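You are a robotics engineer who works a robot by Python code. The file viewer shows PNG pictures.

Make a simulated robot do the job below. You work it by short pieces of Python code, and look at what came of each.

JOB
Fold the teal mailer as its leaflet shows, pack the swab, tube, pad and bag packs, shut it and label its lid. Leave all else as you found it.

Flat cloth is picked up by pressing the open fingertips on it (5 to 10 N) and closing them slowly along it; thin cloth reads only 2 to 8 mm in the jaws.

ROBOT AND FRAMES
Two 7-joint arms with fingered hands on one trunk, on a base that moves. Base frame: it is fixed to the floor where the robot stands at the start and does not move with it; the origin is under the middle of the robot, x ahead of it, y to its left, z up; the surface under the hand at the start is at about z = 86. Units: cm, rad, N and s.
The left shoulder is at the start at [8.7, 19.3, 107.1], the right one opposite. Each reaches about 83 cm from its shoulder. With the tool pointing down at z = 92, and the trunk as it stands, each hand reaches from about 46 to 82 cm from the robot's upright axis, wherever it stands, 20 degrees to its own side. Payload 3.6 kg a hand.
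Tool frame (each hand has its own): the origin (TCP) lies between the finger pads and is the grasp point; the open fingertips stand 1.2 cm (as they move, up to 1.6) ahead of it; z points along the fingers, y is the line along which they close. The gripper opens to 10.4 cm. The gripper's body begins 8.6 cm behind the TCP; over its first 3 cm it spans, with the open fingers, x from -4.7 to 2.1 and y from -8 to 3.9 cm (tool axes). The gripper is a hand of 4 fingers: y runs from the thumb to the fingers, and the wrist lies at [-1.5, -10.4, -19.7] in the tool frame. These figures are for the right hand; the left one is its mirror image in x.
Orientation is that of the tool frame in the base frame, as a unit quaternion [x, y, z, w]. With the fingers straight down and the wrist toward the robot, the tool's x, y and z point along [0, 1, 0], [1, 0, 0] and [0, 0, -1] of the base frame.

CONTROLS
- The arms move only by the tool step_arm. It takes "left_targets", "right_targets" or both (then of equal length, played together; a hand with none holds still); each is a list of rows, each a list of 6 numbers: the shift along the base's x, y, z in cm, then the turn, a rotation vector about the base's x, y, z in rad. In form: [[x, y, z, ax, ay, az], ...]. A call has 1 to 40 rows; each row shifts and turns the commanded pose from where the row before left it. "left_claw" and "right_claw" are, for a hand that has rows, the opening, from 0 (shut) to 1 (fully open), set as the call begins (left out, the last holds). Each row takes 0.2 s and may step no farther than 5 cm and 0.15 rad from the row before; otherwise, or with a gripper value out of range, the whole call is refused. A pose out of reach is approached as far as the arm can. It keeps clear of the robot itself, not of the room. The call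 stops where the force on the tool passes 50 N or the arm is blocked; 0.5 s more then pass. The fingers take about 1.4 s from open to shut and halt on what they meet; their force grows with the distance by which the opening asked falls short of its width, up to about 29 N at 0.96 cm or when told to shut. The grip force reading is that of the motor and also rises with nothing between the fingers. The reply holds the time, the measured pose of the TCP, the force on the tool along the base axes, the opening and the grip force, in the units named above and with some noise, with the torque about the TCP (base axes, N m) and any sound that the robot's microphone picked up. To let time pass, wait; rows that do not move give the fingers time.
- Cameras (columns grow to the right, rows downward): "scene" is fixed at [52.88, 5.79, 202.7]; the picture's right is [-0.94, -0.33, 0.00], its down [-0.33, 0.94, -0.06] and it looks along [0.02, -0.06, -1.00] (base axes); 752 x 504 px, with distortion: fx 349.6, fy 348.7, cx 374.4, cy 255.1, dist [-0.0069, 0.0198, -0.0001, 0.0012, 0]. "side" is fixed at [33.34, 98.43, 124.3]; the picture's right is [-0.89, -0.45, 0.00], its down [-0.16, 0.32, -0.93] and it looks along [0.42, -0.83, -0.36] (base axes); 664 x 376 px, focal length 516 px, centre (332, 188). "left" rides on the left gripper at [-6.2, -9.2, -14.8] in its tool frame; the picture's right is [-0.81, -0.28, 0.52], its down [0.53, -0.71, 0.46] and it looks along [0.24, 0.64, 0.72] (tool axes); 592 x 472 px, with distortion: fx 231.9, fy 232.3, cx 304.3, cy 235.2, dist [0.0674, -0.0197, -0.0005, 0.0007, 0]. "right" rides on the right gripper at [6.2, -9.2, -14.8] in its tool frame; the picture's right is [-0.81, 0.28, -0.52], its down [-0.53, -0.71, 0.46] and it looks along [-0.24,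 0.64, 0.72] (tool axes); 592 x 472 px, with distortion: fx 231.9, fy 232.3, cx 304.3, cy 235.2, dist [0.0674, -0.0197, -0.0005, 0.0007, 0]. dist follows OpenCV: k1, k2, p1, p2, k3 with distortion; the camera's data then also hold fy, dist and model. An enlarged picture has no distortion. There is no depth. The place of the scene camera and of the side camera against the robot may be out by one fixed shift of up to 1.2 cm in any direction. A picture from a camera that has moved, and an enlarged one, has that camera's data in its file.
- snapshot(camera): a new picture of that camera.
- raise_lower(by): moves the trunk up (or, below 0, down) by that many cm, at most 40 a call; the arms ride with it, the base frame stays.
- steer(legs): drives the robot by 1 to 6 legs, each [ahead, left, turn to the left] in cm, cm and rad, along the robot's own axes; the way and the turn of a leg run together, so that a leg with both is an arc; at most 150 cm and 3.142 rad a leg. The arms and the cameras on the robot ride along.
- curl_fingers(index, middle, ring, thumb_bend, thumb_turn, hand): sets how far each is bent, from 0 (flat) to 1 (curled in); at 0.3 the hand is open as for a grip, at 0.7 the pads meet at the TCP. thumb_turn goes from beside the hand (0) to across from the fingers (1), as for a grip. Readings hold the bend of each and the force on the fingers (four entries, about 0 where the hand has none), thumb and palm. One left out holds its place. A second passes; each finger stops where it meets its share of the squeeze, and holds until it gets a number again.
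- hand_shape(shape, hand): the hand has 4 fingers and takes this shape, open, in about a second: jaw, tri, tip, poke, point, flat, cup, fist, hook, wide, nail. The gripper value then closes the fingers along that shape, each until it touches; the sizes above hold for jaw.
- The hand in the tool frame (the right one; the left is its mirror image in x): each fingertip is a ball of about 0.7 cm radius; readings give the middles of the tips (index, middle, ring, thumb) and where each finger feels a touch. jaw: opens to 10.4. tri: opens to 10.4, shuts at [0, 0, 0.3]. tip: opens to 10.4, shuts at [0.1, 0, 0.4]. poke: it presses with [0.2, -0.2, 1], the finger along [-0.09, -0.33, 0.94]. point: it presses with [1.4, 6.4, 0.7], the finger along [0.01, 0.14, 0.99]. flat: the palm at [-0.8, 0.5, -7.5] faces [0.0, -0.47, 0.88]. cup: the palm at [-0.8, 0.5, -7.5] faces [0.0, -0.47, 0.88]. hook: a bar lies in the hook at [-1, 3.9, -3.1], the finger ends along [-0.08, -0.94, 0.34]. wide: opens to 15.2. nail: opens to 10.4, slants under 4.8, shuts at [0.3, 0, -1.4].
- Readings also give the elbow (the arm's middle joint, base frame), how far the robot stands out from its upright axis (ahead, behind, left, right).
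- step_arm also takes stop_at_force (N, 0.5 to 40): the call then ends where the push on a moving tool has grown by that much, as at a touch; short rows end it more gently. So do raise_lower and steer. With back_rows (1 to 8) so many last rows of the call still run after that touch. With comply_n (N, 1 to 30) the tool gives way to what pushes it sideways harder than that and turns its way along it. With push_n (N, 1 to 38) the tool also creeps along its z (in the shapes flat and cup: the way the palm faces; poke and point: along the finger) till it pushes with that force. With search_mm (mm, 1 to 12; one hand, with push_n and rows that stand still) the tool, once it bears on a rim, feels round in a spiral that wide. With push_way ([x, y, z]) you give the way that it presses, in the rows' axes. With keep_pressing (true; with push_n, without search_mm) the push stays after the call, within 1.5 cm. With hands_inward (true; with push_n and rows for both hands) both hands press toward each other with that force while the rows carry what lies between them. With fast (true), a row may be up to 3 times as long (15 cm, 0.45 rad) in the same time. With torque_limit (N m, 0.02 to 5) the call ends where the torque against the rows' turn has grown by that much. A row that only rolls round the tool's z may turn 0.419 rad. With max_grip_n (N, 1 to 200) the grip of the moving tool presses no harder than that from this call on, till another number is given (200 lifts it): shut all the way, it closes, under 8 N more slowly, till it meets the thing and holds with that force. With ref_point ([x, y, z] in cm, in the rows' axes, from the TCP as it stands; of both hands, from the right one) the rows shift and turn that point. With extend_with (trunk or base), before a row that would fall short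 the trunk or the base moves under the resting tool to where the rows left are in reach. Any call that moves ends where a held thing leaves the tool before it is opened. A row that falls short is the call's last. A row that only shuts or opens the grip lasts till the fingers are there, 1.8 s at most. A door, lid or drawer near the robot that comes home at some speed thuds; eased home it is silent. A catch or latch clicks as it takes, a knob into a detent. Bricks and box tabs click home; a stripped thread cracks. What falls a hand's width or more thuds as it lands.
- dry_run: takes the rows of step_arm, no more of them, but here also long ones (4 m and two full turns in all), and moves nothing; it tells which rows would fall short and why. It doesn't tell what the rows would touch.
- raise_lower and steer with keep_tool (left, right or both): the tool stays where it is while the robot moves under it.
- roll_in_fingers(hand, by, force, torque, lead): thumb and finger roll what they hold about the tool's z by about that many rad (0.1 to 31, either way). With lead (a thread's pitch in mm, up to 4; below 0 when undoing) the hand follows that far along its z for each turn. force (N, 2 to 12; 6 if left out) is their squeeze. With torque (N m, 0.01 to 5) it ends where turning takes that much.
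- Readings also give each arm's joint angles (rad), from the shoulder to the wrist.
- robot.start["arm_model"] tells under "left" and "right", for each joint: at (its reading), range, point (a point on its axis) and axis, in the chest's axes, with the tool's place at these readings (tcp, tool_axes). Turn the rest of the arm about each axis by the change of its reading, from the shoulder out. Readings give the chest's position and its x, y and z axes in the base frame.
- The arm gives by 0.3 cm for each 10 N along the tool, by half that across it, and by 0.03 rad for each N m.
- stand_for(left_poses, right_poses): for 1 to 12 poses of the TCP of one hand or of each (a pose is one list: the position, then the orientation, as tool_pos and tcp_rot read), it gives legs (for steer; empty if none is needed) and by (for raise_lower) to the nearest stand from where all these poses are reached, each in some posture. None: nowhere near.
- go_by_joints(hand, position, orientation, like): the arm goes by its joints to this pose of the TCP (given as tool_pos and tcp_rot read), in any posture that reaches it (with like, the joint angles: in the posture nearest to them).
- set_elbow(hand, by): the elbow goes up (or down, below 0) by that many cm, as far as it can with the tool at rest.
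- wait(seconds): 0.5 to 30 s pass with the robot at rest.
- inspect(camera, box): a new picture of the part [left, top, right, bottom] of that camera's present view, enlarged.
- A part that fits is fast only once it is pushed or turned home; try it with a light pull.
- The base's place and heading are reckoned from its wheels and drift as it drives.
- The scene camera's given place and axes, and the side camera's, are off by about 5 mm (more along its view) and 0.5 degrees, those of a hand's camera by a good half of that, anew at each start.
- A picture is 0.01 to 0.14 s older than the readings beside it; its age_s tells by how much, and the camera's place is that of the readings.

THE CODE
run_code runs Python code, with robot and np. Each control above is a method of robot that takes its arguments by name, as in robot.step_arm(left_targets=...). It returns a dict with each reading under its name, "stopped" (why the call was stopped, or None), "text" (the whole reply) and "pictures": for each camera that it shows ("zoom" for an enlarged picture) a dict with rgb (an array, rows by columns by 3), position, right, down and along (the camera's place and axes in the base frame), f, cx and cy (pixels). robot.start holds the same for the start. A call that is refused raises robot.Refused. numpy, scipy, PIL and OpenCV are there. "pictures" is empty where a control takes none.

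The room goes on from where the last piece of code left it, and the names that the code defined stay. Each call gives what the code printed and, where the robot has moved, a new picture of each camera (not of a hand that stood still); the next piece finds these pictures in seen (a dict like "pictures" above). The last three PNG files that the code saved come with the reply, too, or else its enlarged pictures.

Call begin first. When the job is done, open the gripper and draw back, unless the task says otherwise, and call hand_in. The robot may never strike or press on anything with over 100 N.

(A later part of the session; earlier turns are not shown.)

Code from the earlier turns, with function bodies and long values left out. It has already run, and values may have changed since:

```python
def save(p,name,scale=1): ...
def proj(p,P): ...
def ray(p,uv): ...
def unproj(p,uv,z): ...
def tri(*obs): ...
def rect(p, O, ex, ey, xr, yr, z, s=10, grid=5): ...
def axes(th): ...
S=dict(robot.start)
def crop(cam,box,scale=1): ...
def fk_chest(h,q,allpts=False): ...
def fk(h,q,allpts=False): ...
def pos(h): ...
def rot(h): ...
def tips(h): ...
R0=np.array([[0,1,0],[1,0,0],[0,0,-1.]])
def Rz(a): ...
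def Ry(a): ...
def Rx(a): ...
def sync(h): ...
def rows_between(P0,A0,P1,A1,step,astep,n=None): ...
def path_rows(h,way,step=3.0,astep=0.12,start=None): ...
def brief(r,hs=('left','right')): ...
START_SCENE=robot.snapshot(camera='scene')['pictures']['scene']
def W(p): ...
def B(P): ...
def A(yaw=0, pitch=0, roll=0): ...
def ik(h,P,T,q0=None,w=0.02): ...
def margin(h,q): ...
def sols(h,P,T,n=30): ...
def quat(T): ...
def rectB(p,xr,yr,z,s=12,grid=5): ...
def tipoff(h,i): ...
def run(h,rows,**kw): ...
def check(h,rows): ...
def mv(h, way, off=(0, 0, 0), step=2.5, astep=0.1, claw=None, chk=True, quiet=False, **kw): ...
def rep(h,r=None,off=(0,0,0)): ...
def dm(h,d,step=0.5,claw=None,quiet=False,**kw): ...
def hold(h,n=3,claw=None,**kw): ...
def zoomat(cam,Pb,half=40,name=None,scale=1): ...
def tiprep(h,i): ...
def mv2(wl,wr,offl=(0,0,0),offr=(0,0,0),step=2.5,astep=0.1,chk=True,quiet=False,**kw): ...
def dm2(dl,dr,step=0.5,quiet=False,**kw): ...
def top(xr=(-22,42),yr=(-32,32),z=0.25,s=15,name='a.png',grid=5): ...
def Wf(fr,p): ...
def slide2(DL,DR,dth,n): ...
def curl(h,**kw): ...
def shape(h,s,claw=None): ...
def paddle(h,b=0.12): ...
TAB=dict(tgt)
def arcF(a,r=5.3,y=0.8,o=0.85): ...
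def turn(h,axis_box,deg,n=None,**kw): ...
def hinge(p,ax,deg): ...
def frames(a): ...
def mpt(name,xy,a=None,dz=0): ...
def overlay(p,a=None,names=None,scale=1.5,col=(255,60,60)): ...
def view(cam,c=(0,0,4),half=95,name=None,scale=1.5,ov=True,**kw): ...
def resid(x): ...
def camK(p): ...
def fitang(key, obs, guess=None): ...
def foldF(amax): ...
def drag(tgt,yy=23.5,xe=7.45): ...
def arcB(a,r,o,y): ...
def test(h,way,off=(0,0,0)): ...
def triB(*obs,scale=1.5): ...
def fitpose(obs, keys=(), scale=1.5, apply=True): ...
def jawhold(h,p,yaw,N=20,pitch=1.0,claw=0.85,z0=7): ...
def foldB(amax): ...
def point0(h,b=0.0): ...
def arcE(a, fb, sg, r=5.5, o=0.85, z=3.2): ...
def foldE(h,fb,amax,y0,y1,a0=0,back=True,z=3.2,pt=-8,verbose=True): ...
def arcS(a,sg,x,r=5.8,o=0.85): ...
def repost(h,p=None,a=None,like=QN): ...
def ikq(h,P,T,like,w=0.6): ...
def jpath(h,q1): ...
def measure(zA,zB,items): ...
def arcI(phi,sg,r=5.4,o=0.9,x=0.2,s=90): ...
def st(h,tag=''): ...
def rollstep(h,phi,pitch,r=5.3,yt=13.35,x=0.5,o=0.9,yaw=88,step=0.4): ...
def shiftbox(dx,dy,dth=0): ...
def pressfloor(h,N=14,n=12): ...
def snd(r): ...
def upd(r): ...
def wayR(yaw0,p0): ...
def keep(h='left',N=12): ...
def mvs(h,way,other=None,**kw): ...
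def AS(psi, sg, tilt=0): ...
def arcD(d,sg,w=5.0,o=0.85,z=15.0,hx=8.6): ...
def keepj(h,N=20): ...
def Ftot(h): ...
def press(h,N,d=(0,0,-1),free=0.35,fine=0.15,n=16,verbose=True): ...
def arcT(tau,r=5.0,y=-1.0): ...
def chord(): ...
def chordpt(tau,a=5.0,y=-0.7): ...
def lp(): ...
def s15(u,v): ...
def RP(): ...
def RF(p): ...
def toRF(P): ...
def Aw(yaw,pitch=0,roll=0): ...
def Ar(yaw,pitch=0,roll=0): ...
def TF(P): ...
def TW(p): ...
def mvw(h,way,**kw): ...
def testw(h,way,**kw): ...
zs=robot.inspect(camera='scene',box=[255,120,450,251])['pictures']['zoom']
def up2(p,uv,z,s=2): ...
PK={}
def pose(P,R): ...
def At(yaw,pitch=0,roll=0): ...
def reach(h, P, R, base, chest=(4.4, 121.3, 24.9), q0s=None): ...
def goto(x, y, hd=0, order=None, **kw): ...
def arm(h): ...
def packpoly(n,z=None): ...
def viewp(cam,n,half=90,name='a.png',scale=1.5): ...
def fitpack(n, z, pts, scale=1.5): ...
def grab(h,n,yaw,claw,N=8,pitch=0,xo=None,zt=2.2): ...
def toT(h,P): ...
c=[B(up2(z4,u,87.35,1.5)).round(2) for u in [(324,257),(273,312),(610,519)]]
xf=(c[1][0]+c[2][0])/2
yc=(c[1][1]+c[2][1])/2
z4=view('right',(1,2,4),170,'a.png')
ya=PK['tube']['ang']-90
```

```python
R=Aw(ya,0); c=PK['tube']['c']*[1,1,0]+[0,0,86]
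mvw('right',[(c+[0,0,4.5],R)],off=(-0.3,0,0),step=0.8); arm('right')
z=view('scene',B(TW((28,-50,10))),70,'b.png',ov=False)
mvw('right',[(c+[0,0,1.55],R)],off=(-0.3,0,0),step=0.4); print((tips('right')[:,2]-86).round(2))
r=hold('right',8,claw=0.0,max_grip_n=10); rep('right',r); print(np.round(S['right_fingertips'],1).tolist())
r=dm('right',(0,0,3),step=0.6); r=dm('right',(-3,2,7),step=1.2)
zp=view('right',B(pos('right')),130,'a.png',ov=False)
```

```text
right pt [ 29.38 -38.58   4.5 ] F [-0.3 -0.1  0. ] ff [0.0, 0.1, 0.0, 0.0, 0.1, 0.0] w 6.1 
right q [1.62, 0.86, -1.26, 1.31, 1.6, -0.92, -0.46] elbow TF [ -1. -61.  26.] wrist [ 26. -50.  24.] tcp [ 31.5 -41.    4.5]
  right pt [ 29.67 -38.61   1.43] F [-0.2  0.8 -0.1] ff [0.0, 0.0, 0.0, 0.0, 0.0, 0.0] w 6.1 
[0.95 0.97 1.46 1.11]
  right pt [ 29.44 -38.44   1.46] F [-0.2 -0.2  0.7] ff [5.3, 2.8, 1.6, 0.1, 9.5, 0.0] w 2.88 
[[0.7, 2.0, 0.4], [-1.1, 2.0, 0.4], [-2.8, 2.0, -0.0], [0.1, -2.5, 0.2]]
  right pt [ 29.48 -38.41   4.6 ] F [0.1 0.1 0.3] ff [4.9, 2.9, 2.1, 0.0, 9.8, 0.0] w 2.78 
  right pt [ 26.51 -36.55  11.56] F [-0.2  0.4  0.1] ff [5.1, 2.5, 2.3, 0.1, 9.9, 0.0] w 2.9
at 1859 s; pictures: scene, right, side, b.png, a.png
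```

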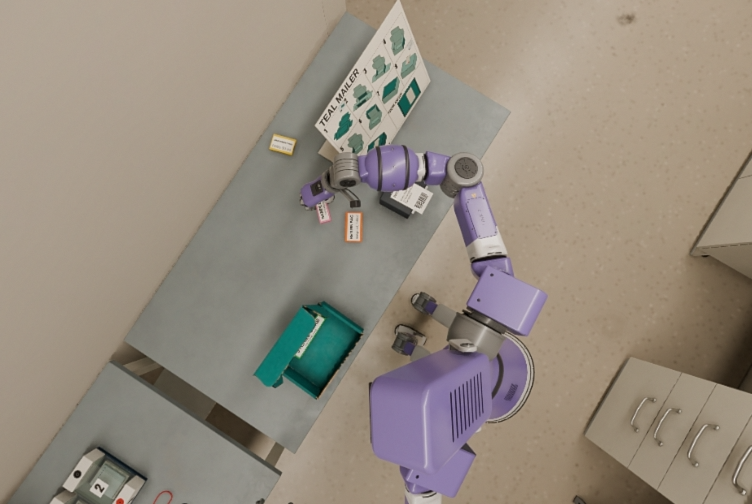

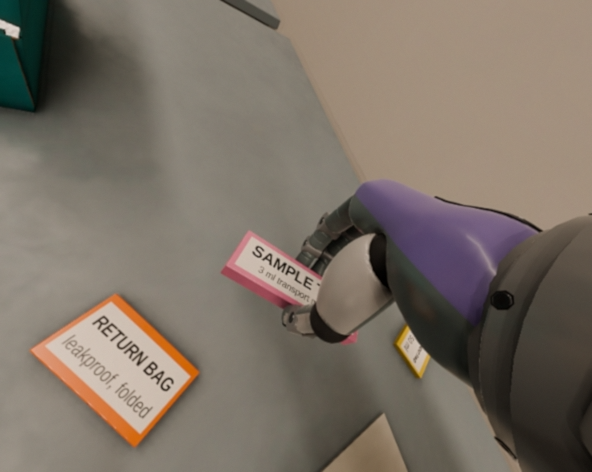

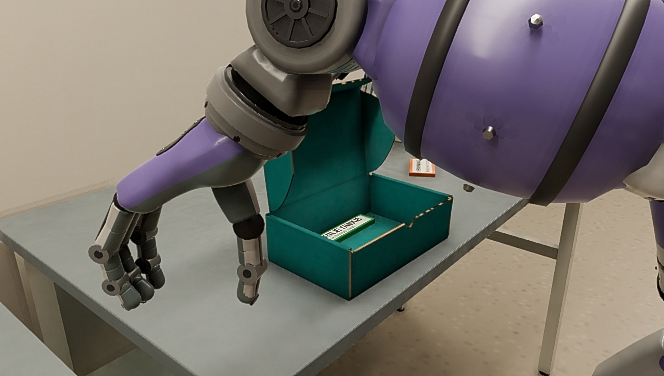

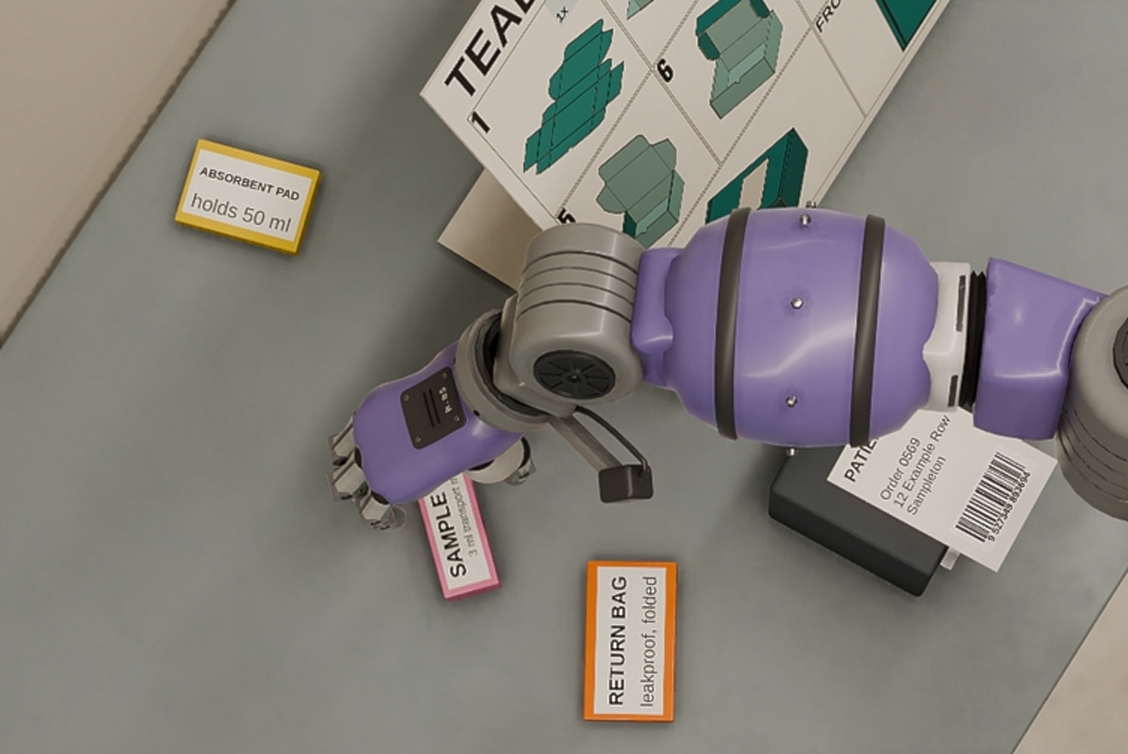

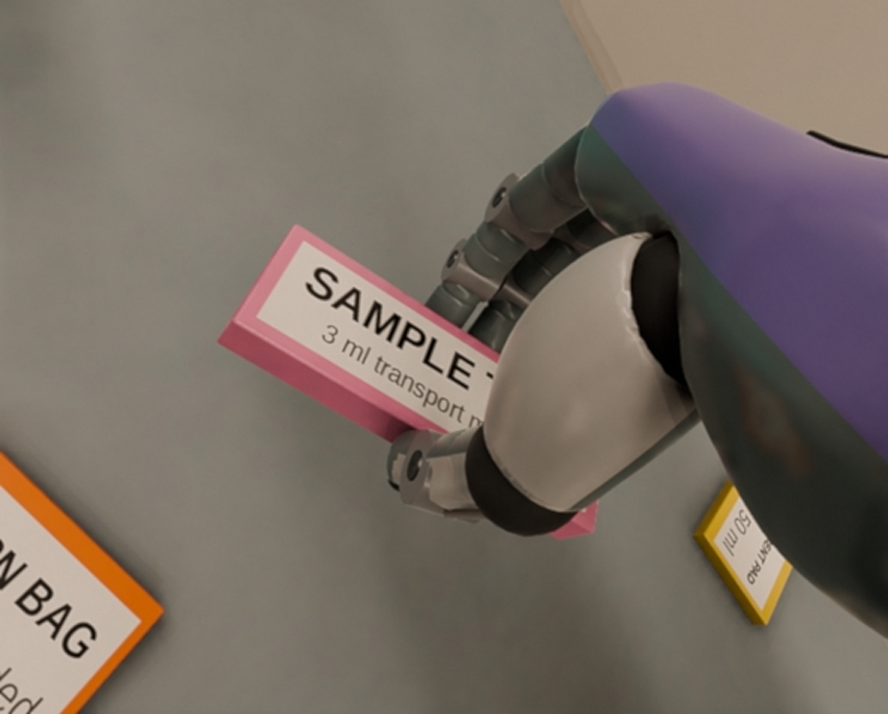

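```python
print([toT('right',up2(zp,u,pos('right')[2]+0.65,1.5)).round(2) for u in [(297,226),(233,316),(593,512)]])
def tobox(h='right'):
    mvw('right',[(TW((20,-36,14)),At(25,0))],step=1.5,astep=0.08,quiet=True)
    goto(-47,-22,0)
    mvw('right',[(TW((1,-33,14)),At(5,0))],step=1.5,astep=0.08,quiet=True)
    goto(-47,-8,0)
    mv('right',[((-5,-8,13),A(0,0)),((-4,0,12),None)],step=1.5,astep=0.08); arm('right')
tobox()
z4=view('right',(1,2,4),170,'a.png')
```

```text
[array([ 5.46,  0.83, -0.65]), array([ 5.63, -2.24, -0.65]), array([-5.17, -2.06, -0.65])]
base TF [-46.5 -21.5] -0.4 stop None
base TF [-47.2  -7.6] -0.0 stop None
  right pt [-4.11 -0.06 11.85] F [ 0.6  0.3 -0.5] ff [5.0, 2.9, 1.6, 0.0, 9.6, 0.0] w 2.77 
right q [1.76, 0.21, -1.41, 1.89, 0.71, -1.78, 1.57] elbow TF [-11. -31.  27.] wrist [-10.  -2.  32.] tcp [ 0.3 -1.  11.8]
at 1870 s; pictures: scene, right, left, side, a.png
```

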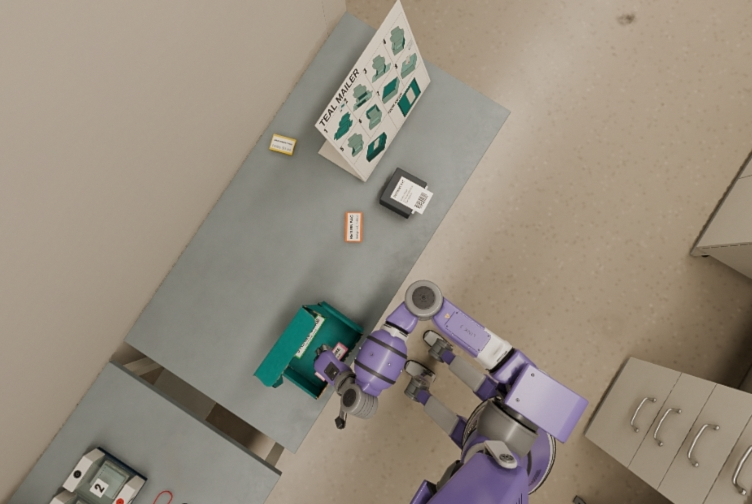

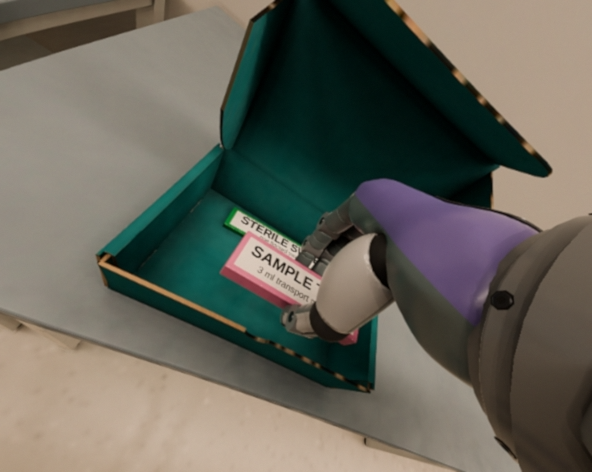

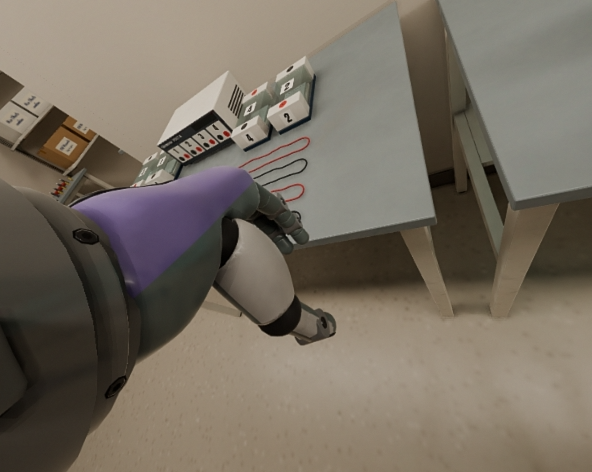

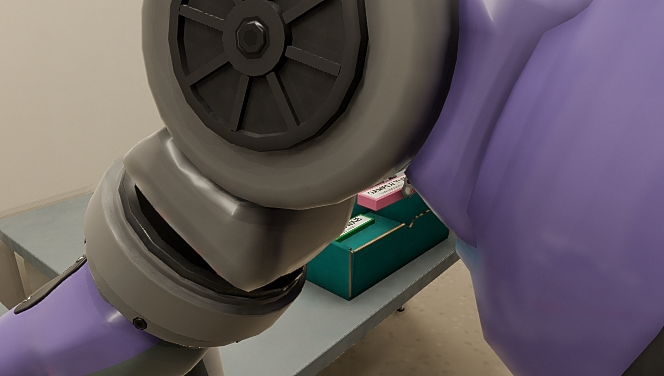

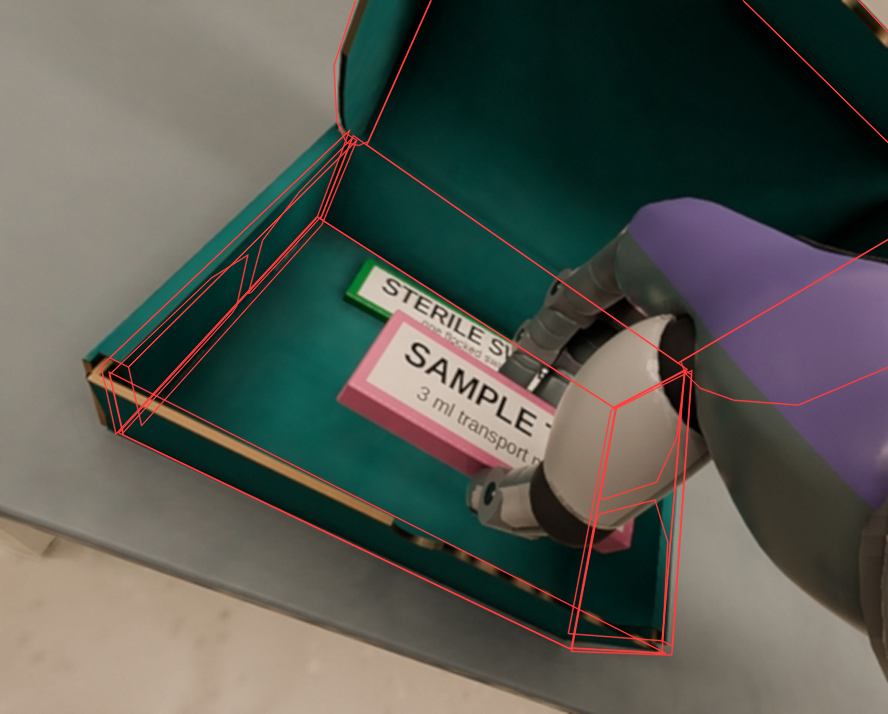

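```python
fitpose([(z4,'F',(-15.12,12),(91,374)),(z4,'F',(-15.12,-12),(655,643)),(z4,'floor',(7.75,11.5),(316,222)),(z4,'sL',(7.95,19.6),(336,125)),(z4,'sL',(-7.95,19.6),(83,361)),(z4,'F',(-7.87,12),(107,430))],keys=('F',))
print([B(up2(z4,u,87.4,1.5)).round(2) for u in [(365,258),(346,293)]])
oS=(0.2,-0.4,0)
mv('right',[((-1.5,2.5,9.5),A(-0.5,0)),((0,3.6,6),None),((0.2,3.6,2.8),None)],off=oS,step=0.8)
for i in range(8):
    r=dm('right',(0,0,-0.2),step=0.2,quiet=True); hold('right',2); rep('right')
    if S['right_wrist_force'][2]>1.3 or B(pos('right'))[2]<1.7: break
r=hold('right',6,claw=0.4); rep('right',r)
dm('right',(0,0,2.6),step=0.5)
z4=view('right',(1,2,4),170,'a.png',ov=False)
```

```text
shift [0.05 0.56 0.93] {'F': np.float64(88.5)} res [-2. -4.  3.  2. -1. -3. -0. -2. -0.  1.  3.  3.]
in table frame [ 4.44 -0.59  0.  ] -2.04
[array([6.22, 7.66, 1.4 ]), array([3.35, 7.4 , 1.4 ])]
  right pt [0.34 3.55 2.94] F [-1.1 -0.7  0.4] ff [5.5, 3.1, 0.9, 0.0, 9.3, 0.0] w 2.76 
  right pt [0.72 3.31 2.73] F [ 0.1  0.3 -0.3] ff [5.5, 3.1, 0.9, 0.0, 9.4, 0.0] w 2.76 
  right pt [0.81 3.31 2.42] F [ 0.5 -0.7 -0.1] ff [6.0, 2.7, 0.6, 0.0, 9.2, 0.0] w 2.74 
  right pt [0.84 3.38 2.24] F [0.1 0.3 0.8] ff [6.1, 2.8, 0.8, 0.0, 9.9, 0.1] w 2.92 
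  right pt [0.79 3.41 2.09] F [-0.  -0.2 -0.2] ff [5.5, 2.7, 1.2, 0.1, 9.5, 0.0] w 2.88 
  right pt [0.88 3.34 1.8 ] F [-0.1  0.3 -0.3] ff [5.6, 2.7, 1.3, 0.1, 9.5, 0.0] w 2.85 
  right pt [0.75 3.28 1.75] F [-0.   0.9  2.2] ff [5.7, 2.8, 1.3, 0.0, 9.6, 0.1] w 2.85 
  right pt [0.58 3.36 1.63] F [0.3 0.5 0.6] ff [0.0, 0.1, 0.0, 0.1, 0.0, 0.2] w 3.94 
  right pt [0.79 3.4  4.18] F [-0.4 -0.4 -0.3] ff [0.0, 0.0, 0.0, 0.0, 0.0, 0.0] w 3.94
at 1884 s; pictures: scene, right, side, a.png
```

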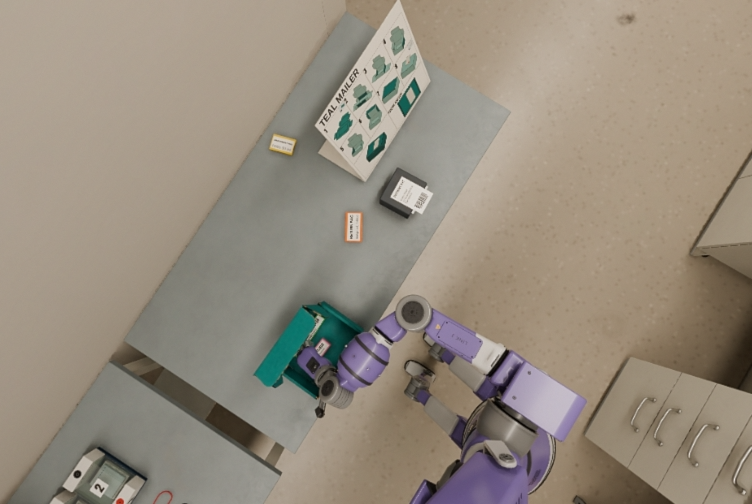

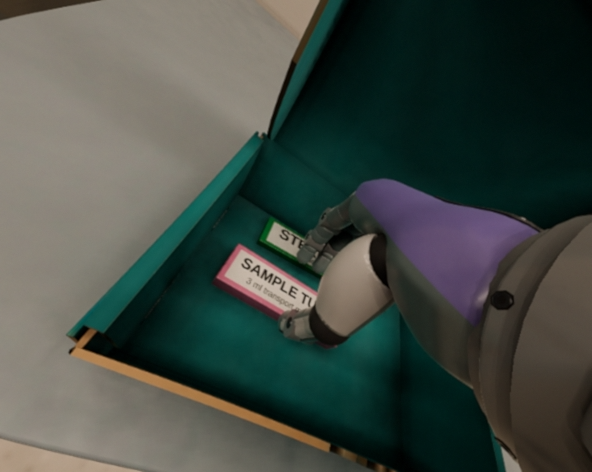

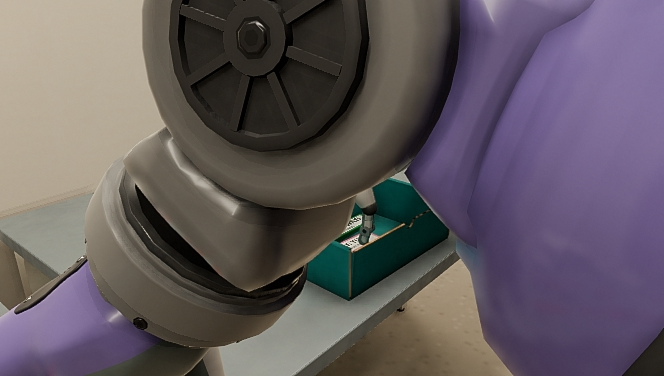

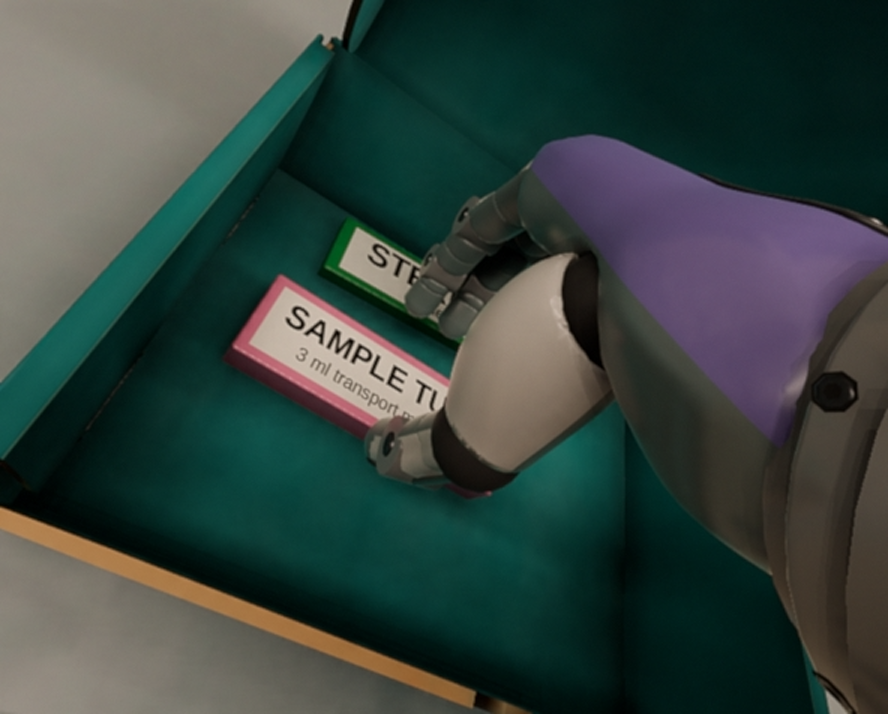

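```python
ct=[B(up2(z4,u,88.35,1.5)).round(2) for u in [(281,275),(232,342)]]; cs=[B(up2(z4,u,87.4,1.5)).round(2) for u in [(349,218),(324,263)]]; print(ct,cs,B(up2(z4,(279,168),86.25,1.5)).round(2))
gap=cs[1][0]-ct[0][0]; xf=ct[1][0]; yc=ct[0][1]-5.65; print(gap,xf,yc)
ot=tipoff('right',3)
mv('right',[((xf-1.0,yc,3.6),A(0,7)),((xf-1.0,yc,1.85),None)],off=ot,step=0.4); print(B(tips('right')).round(2))
mv('right',[((xf-0.75+gap+0.2,yc,1.85),None)],off=ot,step=0.25); print(B(tips('right')).round(2))
dm('right',(-0.25,0,0),quiet=True); dm('right',(0,0,2.5),step=0.5,quiet=True)
mv('right',[((-1,1,8.5),None),((-4,-1,12),A(0,0))],step=0.8)
z4=view('right',(1,2,4),170,'a.png',ov=False)
```

```text
[array([1.76, 8.88, 2.35]), array([-1.42,  9.15,  2.35])] [array([6.78, 7.5 , 1.4 ]), array([3.9 , 7.55, 1.4 ])] [ 8.07 11.36  0.25]
2.1399999999999997 -1.42 3.2300000000000004
  right pt [-2.5   3.21  1.9 ] F [-0.   0.1  0.7] ff [0.0, 0.0, 0.1, 0.1, 0.1, 0.1] w 3.94 
[[ 3.23  3.84  2.38]
 [ 3.13  2.16  2.4 ]
 [ 3.2   0.56  2.87]
 [-2.5   3.21  1.9 ]]
  right pt [-0.09  3.21  1.98] F [ 0.2  0.4 -0.1] ff [0.1, 0.0, 0.0, 0.1, 0.1, 0.0] w 4.03 
[[ 5.64  3.85  2.46]
 [ 5.55  2.17  2.48]
 [ 5.61  0.56  2.95]
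 [-0.09  3.21  1.98]]
  right pt [-4.12 -0.91 11.99] F [ 0.4  0.1 -0.1] ff [0.0, 0.1, 0.0, 0.0, 0.0, 0.0] w 4.03
at 1893 s; pictures: scene, right, side, a.png
```

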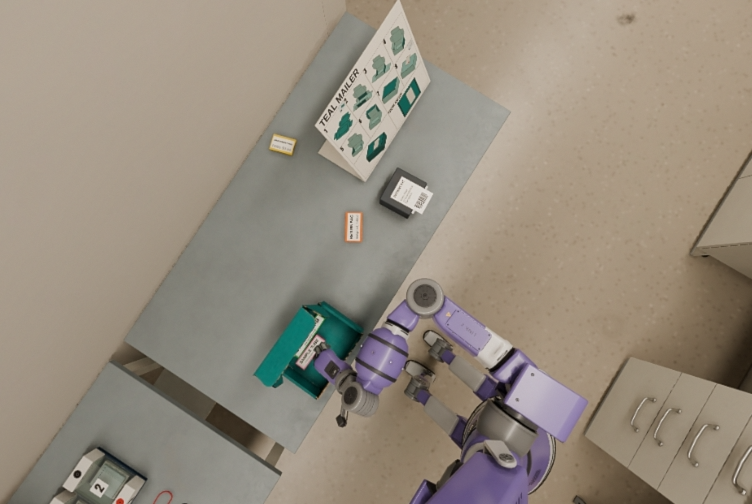

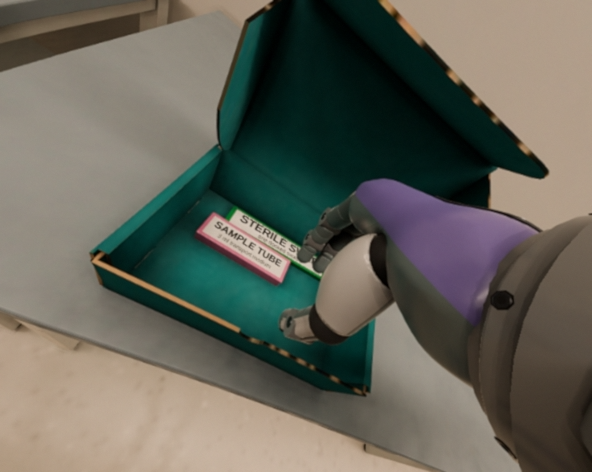

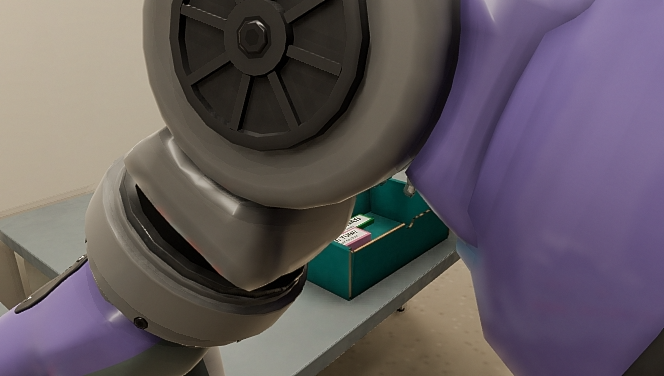

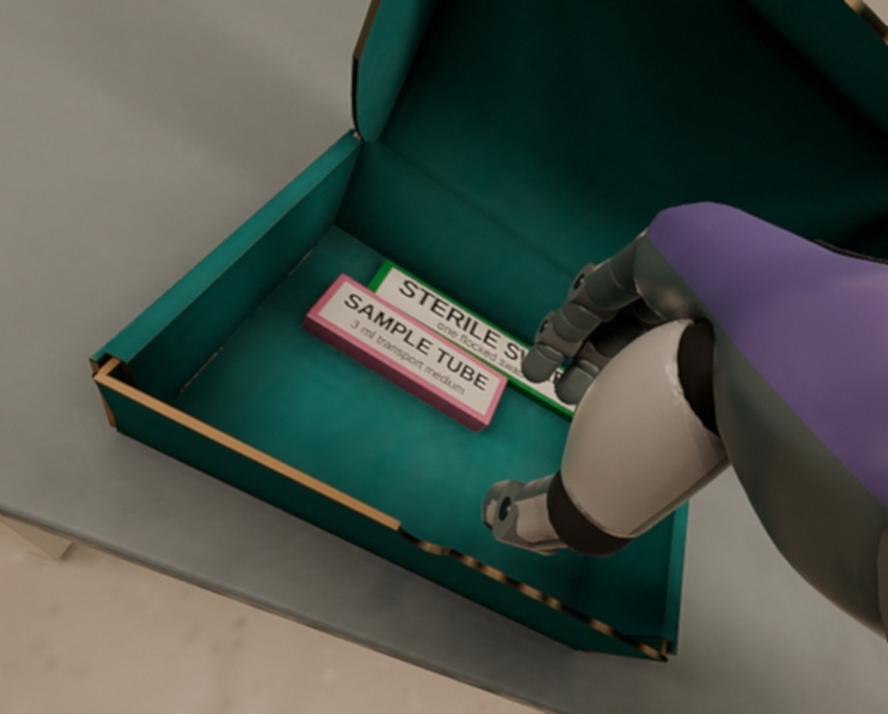

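```python
Pp=PK['pad']['c']*[1,1,0]+[0,0,87.2]; yp=PK['pad']['ang']+180-90; print(yp,yp-TAB['th'])
for base in [(-24,-62,-25),(-24,-55,-35),(-22,-60,-35),(-22,-55,-45),(-20,-58,-40),(-24,-52,-50)]:
    print(base)
    for ch in [(4.4,121.3,24.9),(5.8,114,30),(6.8,108.2,34.2)]:
        print('    ',ch,reach('left',Pp,Aw(yp),base,ch),reach('left',Pp,Aw(yp,0,0)@Ry(0) if False else Rz(yp)@Rx(10)@R0,base,ch)[0],reach('left',Pp,Rz(yp)@Rx(-10)@R0,base,ch)[0])
```

```text
-85.4396327023305 -72.2896327023305
(-24, -62, -25)
     (4.4, 121.3, 24.9) (2.4, [1.7, 0.6, -0.7, 0.2, 1.5, -1.2, -1.4]) 0.2 4.7
     (5.8, 114, 30) (0.9, [1.9, 0.6, -0.7, 0.2, 1.4, -1.4, -1.4]) 0.0 3.1
     (6.8, 108.2, 34.2) (0.1, [2.1, 0.6, -0.7, 0.2, 1.4, -1.5, -1.3]) 0.0 2.4
(-24, -55, -35)
     (4.4, 121.3, 24.9) (0.6, [1.6, 0.7, -0.5, 0.2, 1.3, -1.2, -1.4]) 0.0 2.9
     (5.8, 114, 30) (0.0, [1.7, 0.9, -0.7, 0.6, 1.6, -1.3, -1.1]) 0.0 1.4
     (6.8, 108.2, 34.2) (0.0, [1.8, 0.9, -0.7, 0.8, 1.6, -1.4, -1.0]) 0.0 0.6
(-22, -60, -35)
     (4.4, 121.3, 24.9) (0.0, [1.5, 0.9, -0.7, 0.5, 1.6, -1.3, -1.3]) 0.0 1.9
     (5.8, 114, 30) (0.0, [1.5, 1.0, -0.7, 0.8, 1.7, -1.3, -1.1]) 0.0 0.4
     (6.8, 108.2, 34.2) (0.0, [1.7, 1.1, -0.7, 0.9, 1.7, -1.4, -1.0]) 0.0 0.0
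(-22, -55, -45)
     (4.4, 121.3, 24.9) (0.0, [1.2, 1.1, -0.6, 0.8, 1.8, -1.1, -1.1]) 0.0 0.5
     (5.8, 114, 30) (0.0, [1.3, 1.3, -0.7, 1.0, 1.8, -1.2, -1.0]) 0.0 0.0
     (6.8, 108.2, 34.2) (0.0, [1.5, 1.4, -0.7, 1.1, 1.8, -1.3, -0.9]) 0.0 0.0
(-20, -58, -40)
     (4.4, 121.3, 24.9) (0.0, [1.2, 1.1, -0.6, 0.9, 1.8, -1.1, -1.1]) 0.0 0.0
     (5.8, 114, 30) (0.0, [1.3, 1.3, -0.7, 1.1, 1.8, -1.2, -1.0]) 0.0 0.0
     (6.8, 108.2, 34.2) (0.0, [1.5, 1.3, -0.7, 1.1, 1.8, -1.3, -0.9]) 0.0 0.0
(-24, -52, -50)
     (4.4, 121.3, 24.9) (0.0, [1.2, 1.1, -0.6, 0.6, 1.8, -1.2, -1.2]) 0.0 1.2
     (5.8, 114, 30) (0.0, [1.3, 1.3, -0.6, 0.9, 1.9, -1.2, -1.0]) 0.0 0.0
     (6.8, 108.2, 34.2) (0.0, [1.5, 1.4, -0.7, 1.0, 1.8, -1.3, -0.9]) 0.0 0.0
at 1893 s; pictures: none, as the robot has not moved
```

```python
mv('right',[((-6,-10,16),A(5,0))],step=1.5,claw=0.6,max_grip_n=200)
goto(-47,-30,0)
w=[(RF((42,-30,104)),Ar(0,0)),(RF((28,-57,103)),Ar(-25,0))]
mvw('right',w,step=2.5); arm('right')
goto(-47,-70,0); arm('left')
goto(-47,-70,-40); arm('left'); arm('right')
```

```text
right pt [ -5.91 -10.09  15.81] F [-0.2  0.5  0.6] ff [0.1, 0.0, 0.0, 0.1, 0.0, 0.0] w 6.3 
base TF [-47.4 -30.6] -0.1 stop None
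  right pt [-20.76 -87.79  16.91] F [-0.1 -0.5 -0.1] ff [0.0, 0.0, 0.0, 0.0, 0.0, 0.0] w 6.3 
right q [1.69, 2.24, -1.38, 2.03, 1.52, -0.81, 0.33] elbow TF [-57. -76.  40.] wrist [-30. -85.  37.] tcp [-19.4 -87.6  16.9]
base TF [-46.8 -70.9] 0.4 stop None
left q [2.31, 2.2, -1.6, 1.99, 1.36, -1.21, 0.23] elbow TF [-56. -25.  29.] wrist [-29. -16.  37.] tcp [-19.3 -12.6  17.2]
base TF [-46.7 -69.7] -40.2 stop None
left q [2.31, 2.2, -1.6, 1.99, 1.35, -1.21, 0.23] elbow TF [-24. -29.  30.] wrist [  2. -39.  37.] tcp [ 11.8 -43.6  17.3]
right q [1.69, 2.24, -1.38, 2.03, 1.52, -0.81, 0.34] elbow TF [-84. -98.  40.] wrist [ -68. -122.   37.] tcp [ -62.6 -131.5   16.9]
at 1910 s; pictures: scene, right, left, side
```

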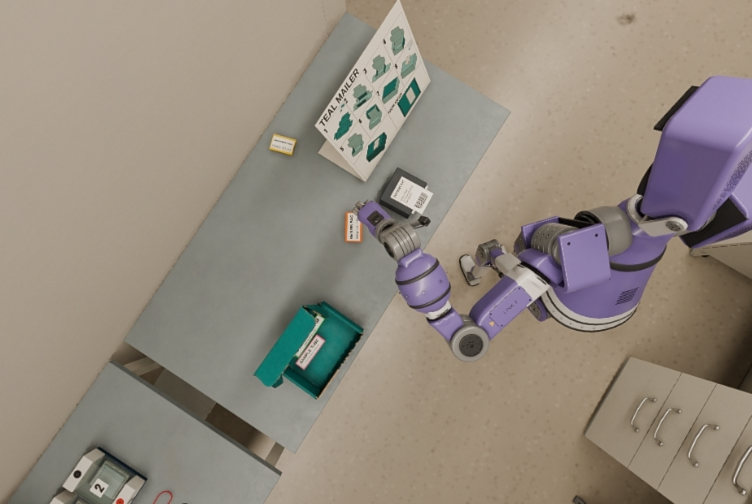

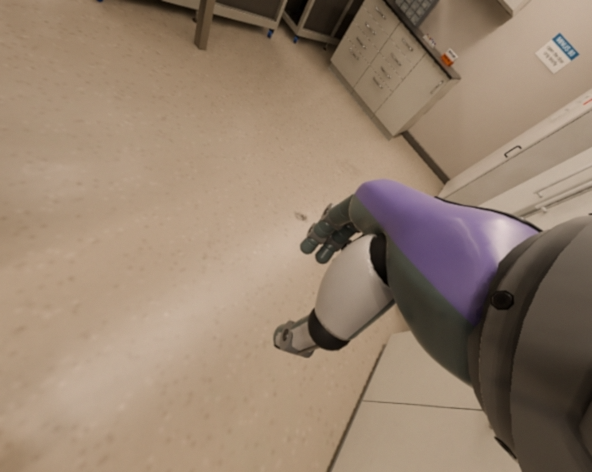

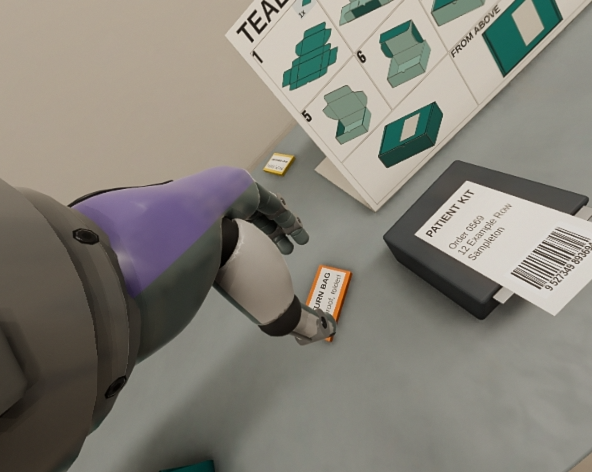

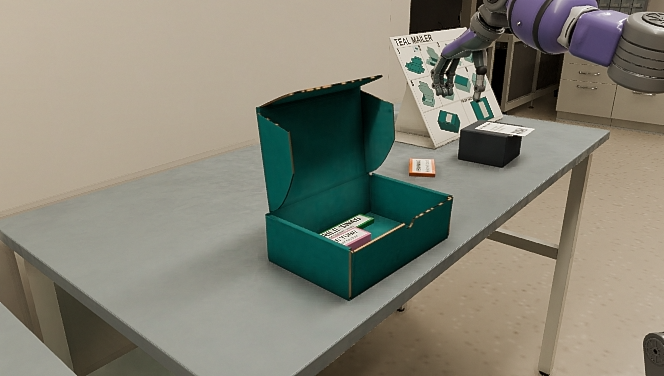

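```python
zL1=robot.inspect(camera='left',box=[372,140,592,325])['pictures']['zoom']; save(zL1,'a.png',1.8)
zL2=robot.inspect(camera='left',box=[360,0,592,185])['pictures']['zoom']; save(zL2,'b.png',1.8)
zS1=robot.inspect(camera='side',box=[440,108,550,170])['pictures']['zoom']; save(zS1,'c.png',1.8)
goto(-34,-64,-40); arm('left')
mvw('left',[(TW((40,-41,15)),At(-68,0))],step=1.5,astep=0.08,claw=0.78); arm('left')
```

```text
base TF [-34.1 -64.6] -40.2 stop None
left q [2.31, 2.2, -1.6, 1.99, 1.36, -1.21, 0.23] elbow TF [-11. -23.  29.] wrist [ 15. -34.  37.] tcp [ 24.4 -37.8  17.1]
  left pt [ 36.93 -39.18  15.2 ] F [-0.6  0.2  0.1] ff [0.0, 0.0, 0.1, 0.0, 0.0, 0.0] w 8.09 
left q [2.23, 1.39, -1.89, 0.61, 2.31, -1.37, -1.34] elbow TF [  9. -36.  35.] wrist [ 37. -31.  35.] tcp [ 39.9 -41.1  15.2]
at 1915 s; pictures: scene, right, left, side, a.png, b.png, c.png
```

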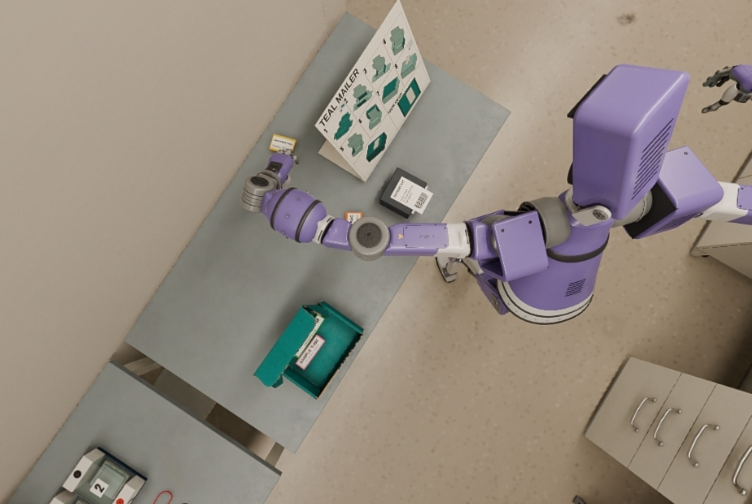

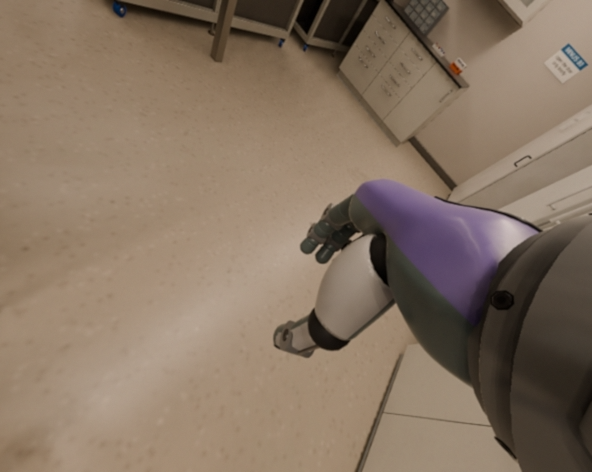

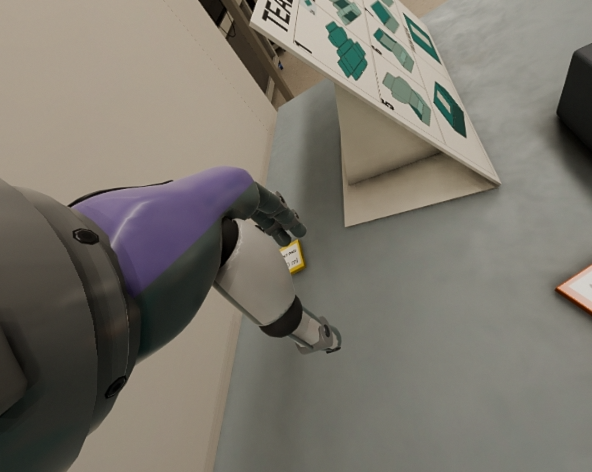

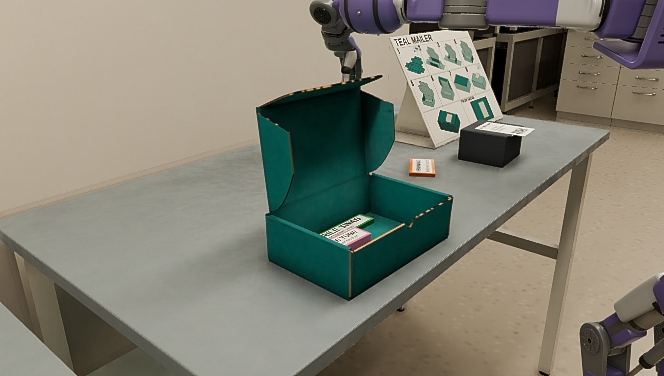

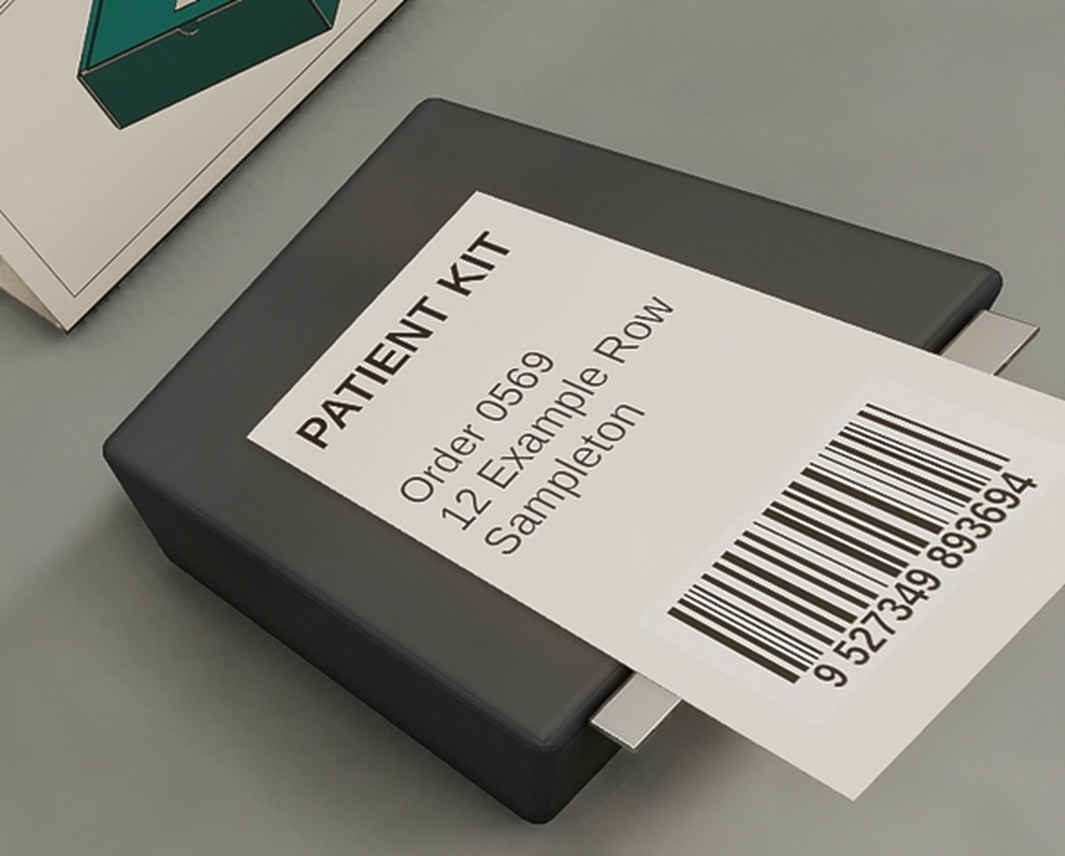

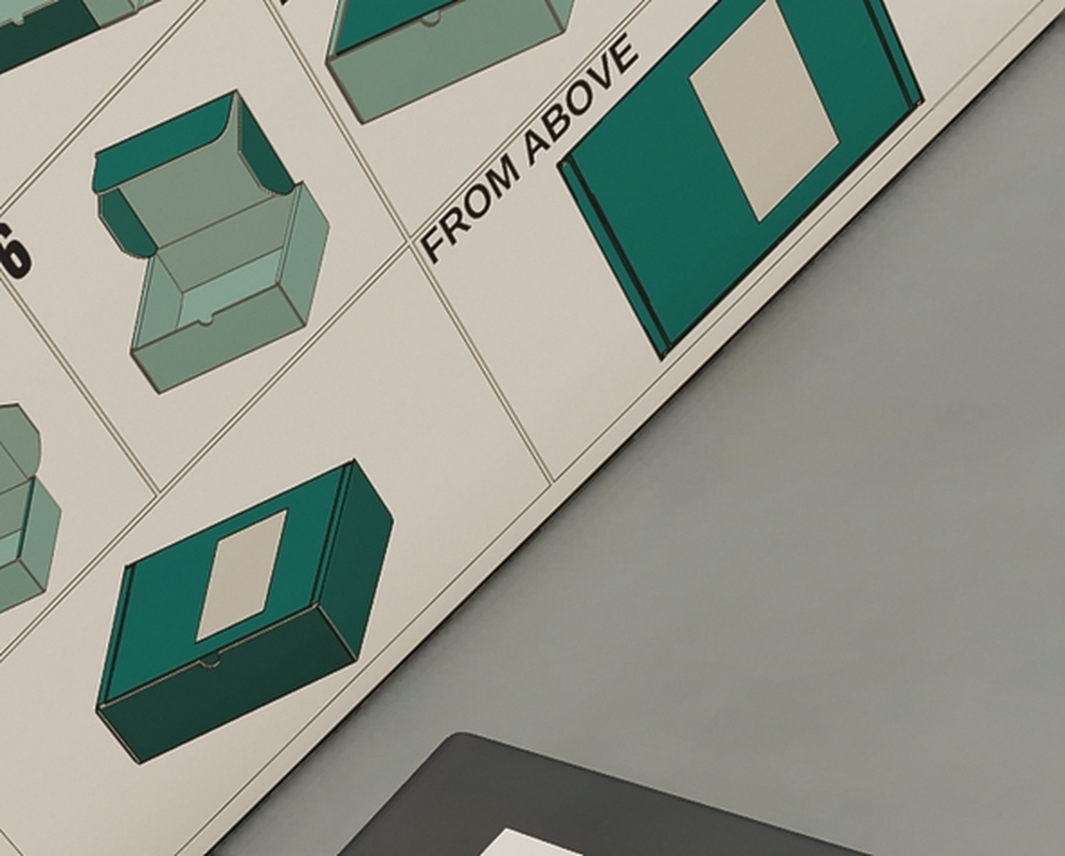

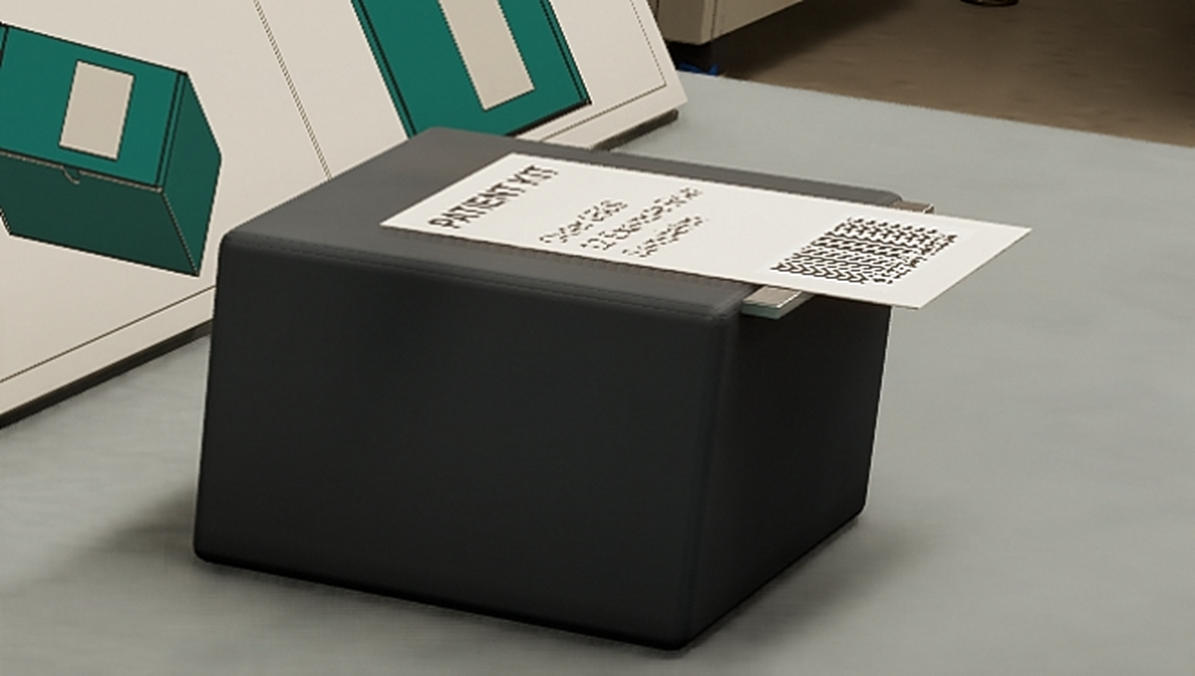

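```python
print([TF(up2(zs,u,86)).round(1) for u in [(0,205),(138,0)]], [TF(unproj(START_SCENE,u,86)).round(1) for u in [(126,341),(347,13),(510,112),(295,452)]])
goto(-23,-59,-40); arm('left')
testw('left',[(Pp+[0,0,7],Aw(yp,0)),(Pp,None)])
```

```text
[array([ 61.7, -45.2,   0. ]), array([ 61.8, -56.4,   0. ])] [array([60.6, 32. ,  0. ]), array([  61. , -102.4,    0. ]), array([  -5.5, -102.7,    0. ]), array([-5.8, 31.6,  0. ])]
base TF [-23.1 -59.1] -39.8 stop None
left q [2.23, 1.4, -1.89, 0.62, 2.3, -1.37, -1.34] elbow TF [ 20. -30.  35.] wrist [ 48. -25.  35.] tcp [ 51.  -35.3  15.2]
left every row is in reach
at 1917 s; pictures: scene, right, left, side
```

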